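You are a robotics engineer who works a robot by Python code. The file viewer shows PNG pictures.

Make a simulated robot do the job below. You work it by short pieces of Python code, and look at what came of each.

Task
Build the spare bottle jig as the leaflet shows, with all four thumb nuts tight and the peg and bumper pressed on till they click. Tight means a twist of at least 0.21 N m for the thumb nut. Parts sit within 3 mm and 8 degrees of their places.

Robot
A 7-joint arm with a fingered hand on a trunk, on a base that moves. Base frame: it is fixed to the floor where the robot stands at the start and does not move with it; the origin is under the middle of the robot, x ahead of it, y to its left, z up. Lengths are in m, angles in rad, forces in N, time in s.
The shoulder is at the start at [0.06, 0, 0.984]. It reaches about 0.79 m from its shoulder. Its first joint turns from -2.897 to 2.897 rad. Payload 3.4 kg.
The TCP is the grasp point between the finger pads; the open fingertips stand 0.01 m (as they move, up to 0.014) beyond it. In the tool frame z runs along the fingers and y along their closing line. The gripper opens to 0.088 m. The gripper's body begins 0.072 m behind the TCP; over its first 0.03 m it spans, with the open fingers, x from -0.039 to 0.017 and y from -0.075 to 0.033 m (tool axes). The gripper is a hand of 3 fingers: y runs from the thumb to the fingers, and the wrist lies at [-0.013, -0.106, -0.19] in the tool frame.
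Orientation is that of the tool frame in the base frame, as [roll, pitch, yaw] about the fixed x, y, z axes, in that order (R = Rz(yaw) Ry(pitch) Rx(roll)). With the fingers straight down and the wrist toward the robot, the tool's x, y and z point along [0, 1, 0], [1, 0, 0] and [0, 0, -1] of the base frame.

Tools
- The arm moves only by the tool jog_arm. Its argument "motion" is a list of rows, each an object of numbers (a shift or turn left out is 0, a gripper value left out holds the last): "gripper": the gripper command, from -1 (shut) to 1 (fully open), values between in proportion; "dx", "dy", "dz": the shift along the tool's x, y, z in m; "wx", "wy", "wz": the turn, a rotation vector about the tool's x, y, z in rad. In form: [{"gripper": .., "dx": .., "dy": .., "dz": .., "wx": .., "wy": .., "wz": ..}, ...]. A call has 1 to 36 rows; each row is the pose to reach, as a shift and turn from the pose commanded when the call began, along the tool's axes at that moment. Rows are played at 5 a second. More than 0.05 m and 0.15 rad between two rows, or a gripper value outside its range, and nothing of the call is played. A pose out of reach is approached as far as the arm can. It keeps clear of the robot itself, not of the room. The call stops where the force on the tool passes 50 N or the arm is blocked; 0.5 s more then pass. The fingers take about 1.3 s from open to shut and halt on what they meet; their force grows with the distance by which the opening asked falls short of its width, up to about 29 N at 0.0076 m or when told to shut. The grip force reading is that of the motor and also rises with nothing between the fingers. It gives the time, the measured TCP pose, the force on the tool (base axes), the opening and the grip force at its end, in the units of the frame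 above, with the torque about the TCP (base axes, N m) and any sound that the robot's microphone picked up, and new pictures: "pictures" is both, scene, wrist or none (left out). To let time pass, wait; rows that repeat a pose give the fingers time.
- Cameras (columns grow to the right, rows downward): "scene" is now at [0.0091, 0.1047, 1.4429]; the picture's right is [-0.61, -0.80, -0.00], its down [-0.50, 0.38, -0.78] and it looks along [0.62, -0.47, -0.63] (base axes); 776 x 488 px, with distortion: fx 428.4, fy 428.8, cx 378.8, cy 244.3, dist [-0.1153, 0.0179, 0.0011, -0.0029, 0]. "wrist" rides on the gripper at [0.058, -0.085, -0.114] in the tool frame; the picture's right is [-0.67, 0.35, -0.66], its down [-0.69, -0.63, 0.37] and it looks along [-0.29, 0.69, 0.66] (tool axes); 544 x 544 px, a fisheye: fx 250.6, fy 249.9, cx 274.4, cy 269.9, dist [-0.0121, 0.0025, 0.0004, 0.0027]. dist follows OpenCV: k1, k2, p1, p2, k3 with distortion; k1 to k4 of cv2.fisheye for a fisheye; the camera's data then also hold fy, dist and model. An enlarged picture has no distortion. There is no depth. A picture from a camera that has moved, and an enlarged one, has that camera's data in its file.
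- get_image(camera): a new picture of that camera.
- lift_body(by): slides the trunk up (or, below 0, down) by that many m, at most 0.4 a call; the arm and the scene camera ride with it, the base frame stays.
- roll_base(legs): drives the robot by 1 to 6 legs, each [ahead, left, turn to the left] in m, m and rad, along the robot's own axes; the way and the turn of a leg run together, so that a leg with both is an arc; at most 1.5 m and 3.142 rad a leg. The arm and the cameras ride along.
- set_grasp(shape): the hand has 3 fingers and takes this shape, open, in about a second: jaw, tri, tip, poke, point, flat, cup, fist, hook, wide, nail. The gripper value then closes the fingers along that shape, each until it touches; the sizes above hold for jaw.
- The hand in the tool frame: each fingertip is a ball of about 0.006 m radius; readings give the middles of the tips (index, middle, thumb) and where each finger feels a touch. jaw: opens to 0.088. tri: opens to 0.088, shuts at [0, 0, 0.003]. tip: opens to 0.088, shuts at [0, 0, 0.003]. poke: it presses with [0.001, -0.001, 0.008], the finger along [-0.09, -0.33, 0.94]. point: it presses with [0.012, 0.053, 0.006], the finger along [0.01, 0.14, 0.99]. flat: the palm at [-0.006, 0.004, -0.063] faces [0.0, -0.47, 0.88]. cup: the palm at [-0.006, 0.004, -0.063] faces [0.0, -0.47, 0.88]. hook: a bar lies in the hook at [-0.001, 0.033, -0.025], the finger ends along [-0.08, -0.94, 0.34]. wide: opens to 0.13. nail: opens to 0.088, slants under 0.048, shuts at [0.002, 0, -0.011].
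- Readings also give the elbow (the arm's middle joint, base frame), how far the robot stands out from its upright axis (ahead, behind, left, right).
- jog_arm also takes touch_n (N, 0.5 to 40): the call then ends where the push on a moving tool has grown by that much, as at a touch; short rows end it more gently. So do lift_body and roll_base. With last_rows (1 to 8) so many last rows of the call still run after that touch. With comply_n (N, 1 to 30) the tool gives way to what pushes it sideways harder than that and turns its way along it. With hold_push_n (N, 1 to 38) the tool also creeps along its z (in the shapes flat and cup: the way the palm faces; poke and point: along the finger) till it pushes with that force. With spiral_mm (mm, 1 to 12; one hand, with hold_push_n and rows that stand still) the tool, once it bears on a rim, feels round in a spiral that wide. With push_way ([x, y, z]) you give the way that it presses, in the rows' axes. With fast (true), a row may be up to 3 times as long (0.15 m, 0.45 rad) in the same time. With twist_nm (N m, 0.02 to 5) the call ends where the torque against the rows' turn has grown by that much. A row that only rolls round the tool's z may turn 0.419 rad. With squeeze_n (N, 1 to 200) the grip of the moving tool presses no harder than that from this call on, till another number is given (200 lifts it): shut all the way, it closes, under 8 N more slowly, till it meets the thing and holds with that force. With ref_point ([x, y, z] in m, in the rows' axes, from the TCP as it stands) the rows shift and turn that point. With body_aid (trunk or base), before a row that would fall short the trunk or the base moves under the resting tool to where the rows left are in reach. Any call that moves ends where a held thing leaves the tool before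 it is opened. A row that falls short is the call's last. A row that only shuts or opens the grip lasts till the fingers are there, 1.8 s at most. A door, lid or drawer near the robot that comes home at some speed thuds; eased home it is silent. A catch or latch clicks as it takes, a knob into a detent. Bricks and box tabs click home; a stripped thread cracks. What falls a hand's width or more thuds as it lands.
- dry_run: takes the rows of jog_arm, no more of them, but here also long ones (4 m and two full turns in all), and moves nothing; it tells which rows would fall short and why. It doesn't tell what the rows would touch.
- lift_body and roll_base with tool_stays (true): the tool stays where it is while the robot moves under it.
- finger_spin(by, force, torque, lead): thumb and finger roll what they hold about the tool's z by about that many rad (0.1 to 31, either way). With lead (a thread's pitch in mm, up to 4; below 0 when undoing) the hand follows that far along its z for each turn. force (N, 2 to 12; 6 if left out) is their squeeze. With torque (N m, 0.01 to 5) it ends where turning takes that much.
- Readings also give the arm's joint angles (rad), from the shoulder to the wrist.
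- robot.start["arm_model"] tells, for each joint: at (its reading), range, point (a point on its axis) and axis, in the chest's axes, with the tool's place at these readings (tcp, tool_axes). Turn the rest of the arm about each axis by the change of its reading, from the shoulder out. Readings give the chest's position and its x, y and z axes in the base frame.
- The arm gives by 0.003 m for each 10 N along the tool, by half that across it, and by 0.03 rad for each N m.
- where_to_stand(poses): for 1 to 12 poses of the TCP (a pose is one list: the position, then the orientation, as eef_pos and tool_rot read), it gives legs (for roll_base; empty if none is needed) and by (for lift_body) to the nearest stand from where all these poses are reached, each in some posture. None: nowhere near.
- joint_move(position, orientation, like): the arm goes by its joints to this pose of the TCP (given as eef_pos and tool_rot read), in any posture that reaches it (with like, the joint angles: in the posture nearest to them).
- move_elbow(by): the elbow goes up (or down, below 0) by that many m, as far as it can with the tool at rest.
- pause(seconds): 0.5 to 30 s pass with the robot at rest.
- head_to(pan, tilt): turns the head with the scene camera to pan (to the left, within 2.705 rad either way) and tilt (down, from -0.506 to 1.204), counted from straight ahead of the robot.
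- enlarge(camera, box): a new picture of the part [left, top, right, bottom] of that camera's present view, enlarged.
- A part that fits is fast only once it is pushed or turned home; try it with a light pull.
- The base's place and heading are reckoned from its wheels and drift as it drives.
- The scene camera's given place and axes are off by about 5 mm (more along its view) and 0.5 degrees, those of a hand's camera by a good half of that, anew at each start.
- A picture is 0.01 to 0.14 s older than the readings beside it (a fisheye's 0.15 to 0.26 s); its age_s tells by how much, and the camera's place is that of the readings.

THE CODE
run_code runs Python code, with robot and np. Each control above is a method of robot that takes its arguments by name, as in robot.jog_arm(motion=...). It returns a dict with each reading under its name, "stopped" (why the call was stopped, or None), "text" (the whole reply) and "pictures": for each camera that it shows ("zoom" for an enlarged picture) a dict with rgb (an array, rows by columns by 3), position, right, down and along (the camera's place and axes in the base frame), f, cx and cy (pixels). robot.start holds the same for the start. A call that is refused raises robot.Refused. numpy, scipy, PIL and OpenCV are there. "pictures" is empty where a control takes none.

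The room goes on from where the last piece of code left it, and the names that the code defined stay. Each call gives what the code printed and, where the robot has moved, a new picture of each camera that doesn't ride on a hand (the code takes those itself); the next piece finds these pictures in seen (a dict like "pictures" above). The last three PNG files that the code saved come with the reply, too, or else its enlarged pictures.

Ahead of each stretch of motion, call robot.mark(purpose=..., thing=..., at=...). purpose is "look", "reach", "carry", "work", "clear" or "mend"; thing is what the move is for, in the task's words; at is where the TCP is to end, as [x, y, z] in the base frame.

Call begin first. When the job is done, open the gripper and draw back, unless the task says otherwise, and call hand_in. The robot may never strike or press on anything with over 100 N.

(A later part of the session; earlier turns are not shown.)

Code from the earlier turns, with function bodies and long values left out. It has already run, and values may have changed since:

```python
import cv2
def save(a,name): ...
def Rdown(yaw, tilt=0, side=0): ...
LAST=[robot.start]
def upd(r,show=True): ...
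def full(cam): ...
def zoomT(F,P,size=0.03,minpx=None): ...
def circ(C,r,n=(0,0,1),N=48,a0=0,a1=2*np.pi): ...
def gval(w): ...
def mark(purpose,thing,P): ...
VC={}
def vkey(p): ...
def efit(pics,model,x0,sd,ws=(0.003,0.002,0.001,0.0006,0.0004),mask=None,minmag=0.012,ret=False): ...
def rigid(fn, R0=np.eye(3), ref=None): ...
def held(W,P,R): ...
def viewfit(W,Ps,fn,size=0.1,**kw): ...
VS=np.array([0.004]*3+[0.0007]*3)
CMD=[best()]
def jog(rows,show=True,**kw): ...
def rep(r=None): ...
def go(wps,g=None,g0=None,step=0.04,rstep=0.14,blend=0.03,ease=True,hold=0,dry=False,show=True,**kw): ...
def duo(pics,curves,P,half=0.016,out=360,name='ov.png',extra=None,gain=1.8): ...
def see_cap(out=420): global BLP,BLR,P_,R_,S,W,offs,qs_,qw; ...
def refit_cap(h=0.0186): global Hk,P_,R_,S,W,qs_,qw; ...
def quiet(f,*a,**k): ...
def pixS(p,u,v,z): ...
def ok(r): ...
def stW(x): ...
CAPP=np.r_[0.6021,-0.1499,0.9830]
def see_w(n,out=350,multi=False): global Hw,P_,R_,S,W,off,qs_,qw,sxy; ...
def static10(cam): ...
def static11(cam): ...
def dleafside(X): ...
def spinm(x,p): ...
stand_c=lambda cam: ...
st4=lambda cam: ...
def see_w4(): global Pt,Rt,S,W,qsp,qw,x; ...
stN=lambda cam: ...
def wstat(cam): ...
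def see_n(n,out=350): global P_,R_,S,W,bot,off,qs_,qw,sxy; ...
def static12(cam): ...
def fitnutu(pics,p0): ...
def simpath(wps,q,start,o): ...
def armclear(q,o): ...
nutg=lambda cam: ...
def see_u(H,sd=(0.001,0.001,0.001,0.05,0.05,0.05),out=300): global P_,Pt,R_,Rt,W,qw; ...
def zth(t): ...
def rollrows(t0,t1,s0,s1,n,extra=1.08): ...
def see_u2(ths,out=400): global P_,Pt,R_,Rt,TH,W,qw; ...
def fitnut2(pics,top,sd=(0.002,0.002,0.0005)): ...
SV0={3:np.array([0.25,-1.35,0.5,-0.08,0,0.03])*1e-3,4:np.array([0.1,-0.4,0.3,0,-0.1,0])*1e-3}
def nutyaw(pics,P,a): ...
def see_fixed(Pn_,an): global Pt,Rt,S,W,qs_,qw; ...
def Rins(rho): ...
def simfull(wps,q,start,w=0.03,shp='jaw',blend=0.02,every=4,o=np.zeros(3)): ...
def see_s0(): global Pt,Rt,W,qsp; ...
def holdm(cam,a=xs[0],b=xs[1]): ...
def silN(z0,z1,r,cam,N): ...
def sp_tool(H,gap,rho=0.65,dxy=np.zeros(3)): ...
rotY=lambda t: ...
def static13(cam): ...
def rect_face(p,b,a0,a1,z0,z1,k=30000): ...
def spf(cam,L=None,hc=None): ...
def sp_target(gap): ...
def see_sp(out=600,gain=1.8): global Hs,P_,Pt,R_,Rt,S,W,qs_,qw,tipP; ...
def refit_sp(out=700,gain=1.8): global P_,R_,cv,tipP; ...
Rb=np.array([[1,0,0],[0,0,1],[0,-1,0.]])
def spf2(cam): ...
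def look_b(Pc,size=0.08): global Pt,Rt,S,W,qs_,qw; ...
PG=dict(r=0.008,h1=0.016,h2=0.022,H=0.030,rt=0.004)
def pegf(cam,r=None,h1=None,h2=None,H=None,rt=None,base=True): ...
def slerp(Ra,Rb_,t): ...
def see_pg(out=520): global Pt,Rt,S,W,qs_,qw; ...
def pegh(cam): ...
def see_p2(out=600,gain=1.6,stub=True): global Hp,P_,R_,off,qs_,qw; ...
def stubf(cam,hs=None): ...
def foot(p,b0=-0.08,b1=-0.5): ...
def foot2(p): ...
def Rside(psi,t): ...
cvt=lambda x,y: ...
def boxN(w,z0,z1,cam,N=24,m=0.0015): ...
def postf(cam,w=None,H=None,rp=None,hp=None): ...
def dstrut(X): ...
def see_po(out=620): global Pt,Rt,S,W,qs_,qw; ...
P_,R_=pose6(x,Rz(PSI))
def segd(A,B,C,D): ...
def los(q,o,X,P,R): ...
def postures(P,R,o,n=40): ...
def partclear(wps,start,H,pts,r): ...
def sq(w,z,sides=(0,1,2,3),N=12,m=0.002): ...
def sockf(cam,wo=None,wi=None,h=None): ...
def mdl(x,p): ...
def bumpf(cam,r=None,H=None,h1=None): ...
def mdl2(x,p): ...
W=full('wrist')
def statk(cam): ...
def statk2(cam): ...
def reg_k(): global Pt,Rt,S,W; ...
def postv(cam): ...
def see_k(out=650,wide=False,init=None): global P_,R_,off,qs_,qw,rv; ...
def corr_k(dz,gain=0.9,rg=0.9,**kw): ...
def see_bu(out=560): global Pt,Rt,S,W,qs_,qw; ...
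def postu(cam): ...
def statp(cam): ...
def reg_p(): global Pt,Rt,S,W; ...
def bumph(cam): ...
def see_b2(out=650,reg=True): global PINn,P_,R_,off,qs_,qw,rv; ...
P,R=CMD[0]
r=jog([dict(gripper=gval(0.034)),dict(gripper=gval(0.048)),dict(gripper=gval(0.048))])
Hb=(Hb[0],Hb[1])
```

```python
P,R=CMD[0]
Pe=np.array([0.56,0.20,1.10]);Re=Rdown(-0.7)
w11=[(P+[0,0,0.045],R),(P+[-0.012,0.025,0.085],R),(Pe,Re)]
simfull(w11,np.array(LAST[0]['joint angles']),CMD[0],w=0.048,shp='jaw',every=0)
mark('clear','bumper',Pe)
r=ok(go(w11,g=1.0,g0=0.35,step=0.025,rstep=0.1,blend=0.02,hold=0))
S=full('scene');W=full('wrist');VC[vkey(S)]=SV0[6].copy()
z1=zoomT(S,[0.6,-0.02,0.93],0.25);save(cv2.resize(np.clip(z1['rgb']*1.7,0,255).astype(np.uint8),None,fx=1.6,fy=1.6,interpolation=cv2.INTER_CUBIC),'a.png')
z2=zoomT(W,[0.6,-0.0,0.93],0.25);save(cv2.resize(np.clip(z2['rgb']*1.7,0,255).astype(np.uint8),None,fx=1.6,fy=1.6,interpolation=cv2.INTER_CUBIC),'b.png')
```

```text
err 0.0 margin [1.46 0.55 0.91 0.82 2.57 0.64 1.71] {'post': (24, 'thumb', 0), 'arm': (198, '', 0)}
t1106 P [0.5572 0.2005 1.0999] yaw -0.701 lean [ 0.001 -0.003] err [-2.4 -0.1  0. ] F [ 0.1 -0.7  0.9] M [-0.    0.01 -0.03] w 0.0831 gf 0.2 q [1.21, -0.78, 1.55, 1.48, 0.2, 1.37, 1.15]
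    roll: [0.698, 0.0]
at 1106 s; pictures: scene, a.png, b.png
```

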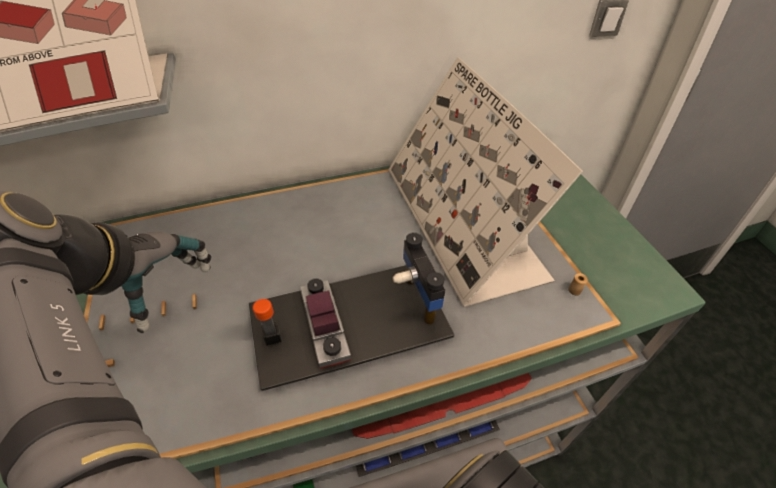

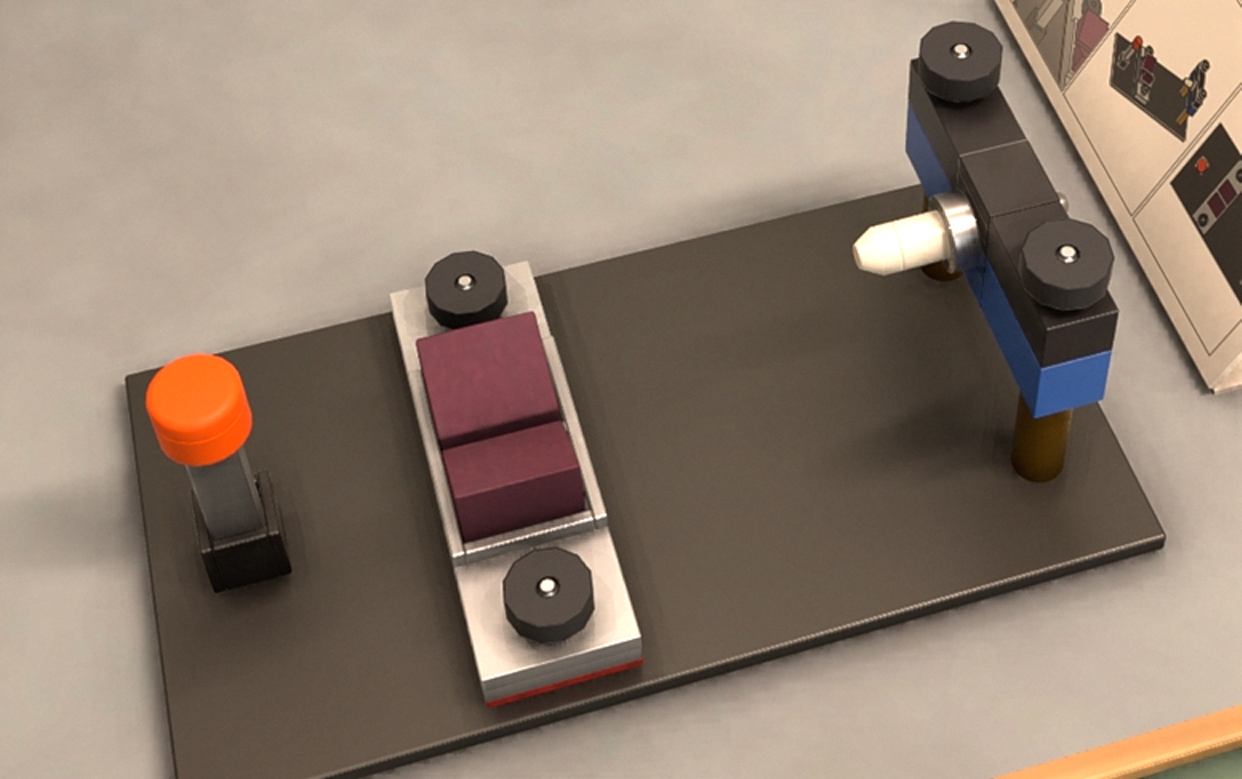

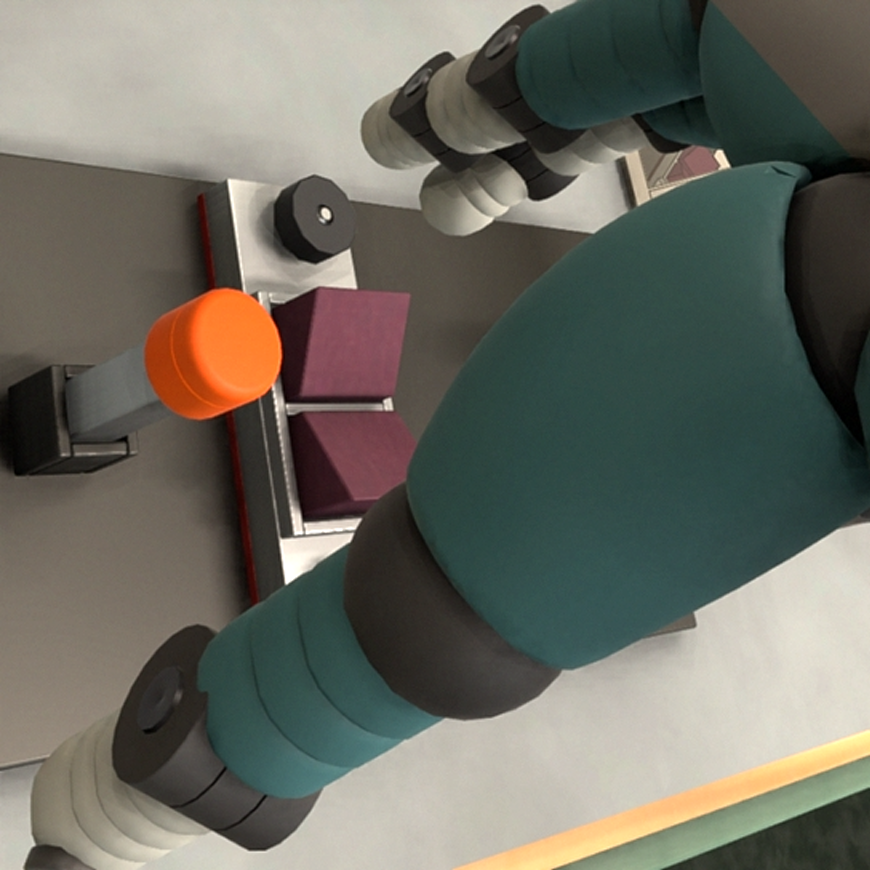

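View /workdir/runs/start0/l1.png

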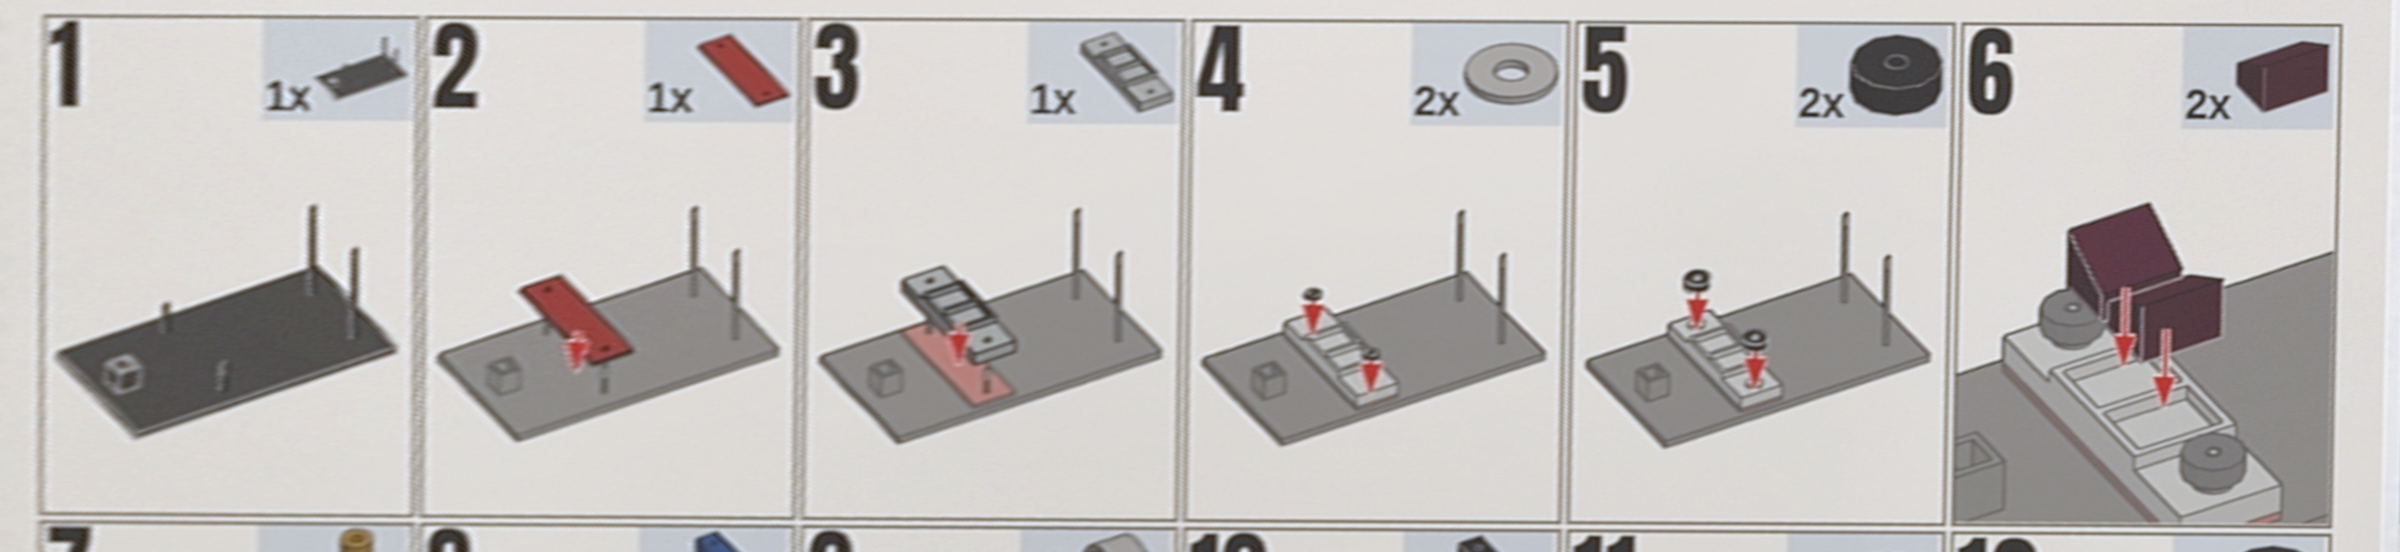

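View /workdir/runs/start0/l2.png

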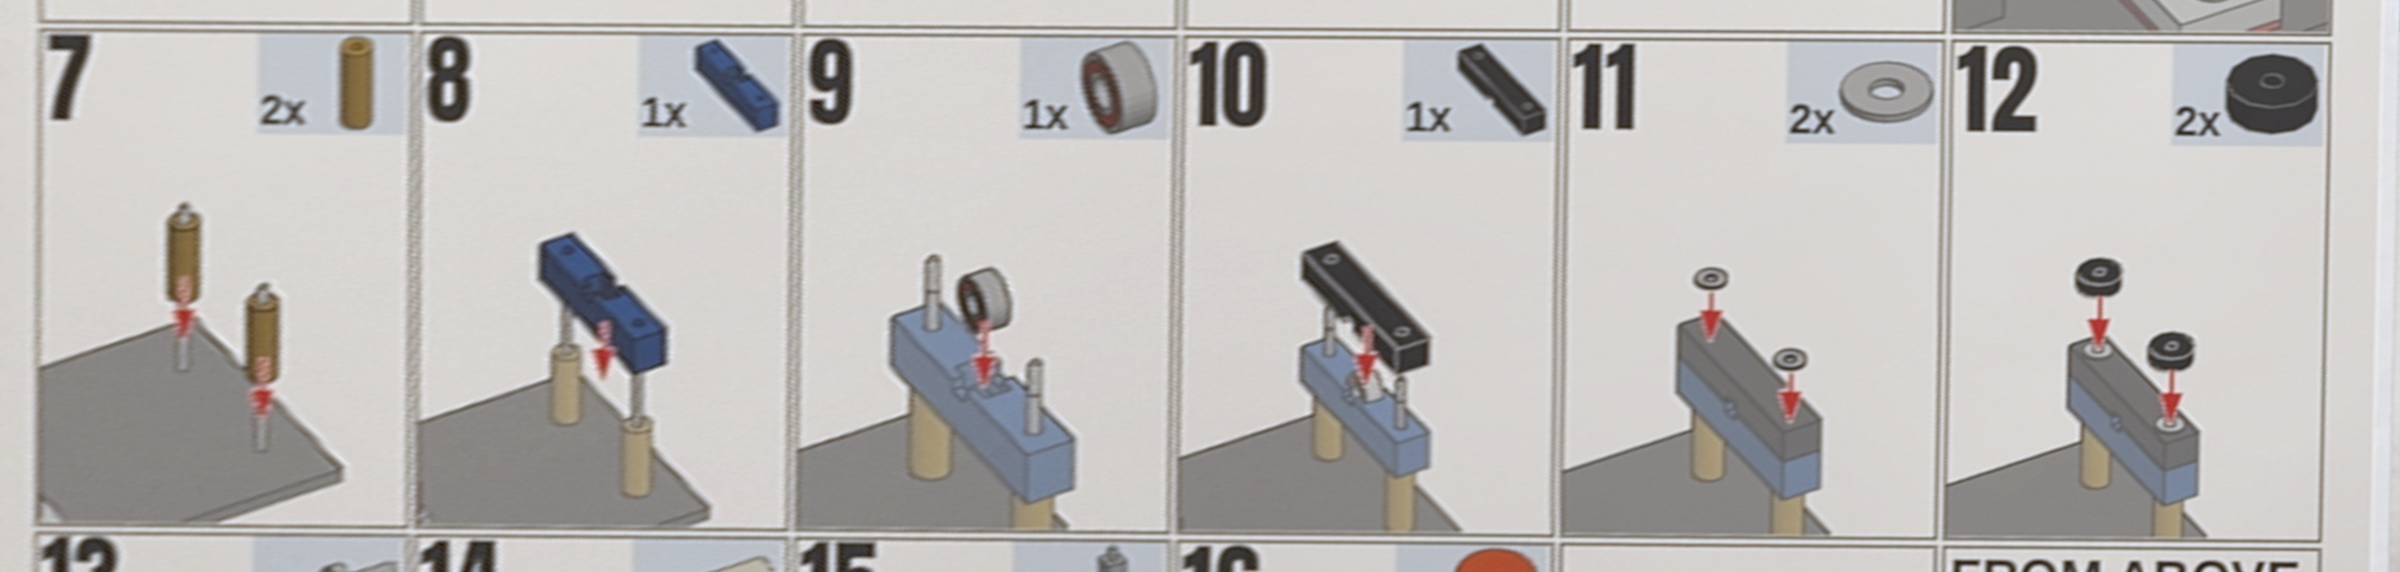

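```python
quiet(viewfit,S,[CAPP-[0.02,0,0.02],[0.6,0.02,0.91]],static12,size=0.16,ws=(0.0015,0.001,0.0006),sd=VS*0.15)
p=zoomT(S,[0.602,-0.125,0.965],0.06)
def both(cam):
    r=PG['r'];az=np.arctan2(cam[1],cam[0])
    return silN(0.002,PG['h2']-0.001,r,cam,20)+[circ([0,0,PG['H']],PG['rt'],N=16),circ([0,0,PG['h1']],r,N=16,a0=az-1.3,a1=az+1.4),circ([0,0,0],0.0126,N=24,a0=az-1.3,a1=az+1.4)]
m=rigid(both,Rb);x=efit([p],m,np.r_[0.602,-0.129,0.9633,0,0,0],[0.0007,0.002,0.0005,0.02,1e-4,0.04],ws=(0.0015,0.001,0.0006,0.0004));print(x)
duo([p],lambda p:m(x,p),np.array([0.602,-0.128,0.965]),0.036,out=760,gain=1.7)
```

```text
efit n 96 inl 89 sd [ 0.36  0.21  0.43 13.37  0.1  13.26]
[ 0.602  -0.1279  0.9633 -0.0034  0.      0.0035]
at 1106 s; pictures: ov.png
```

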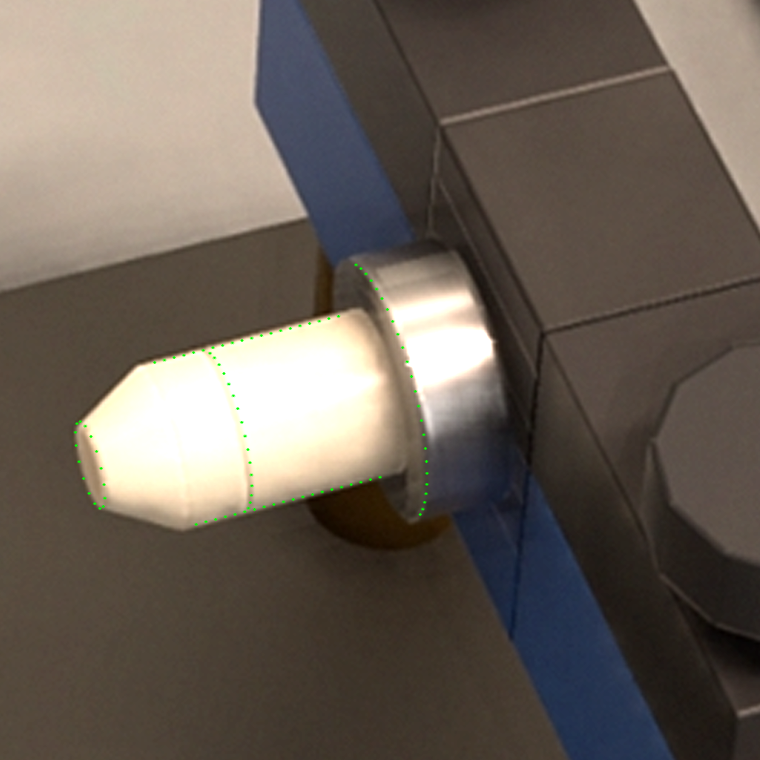

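Request:
hand_in()

```text
Handed in.
```

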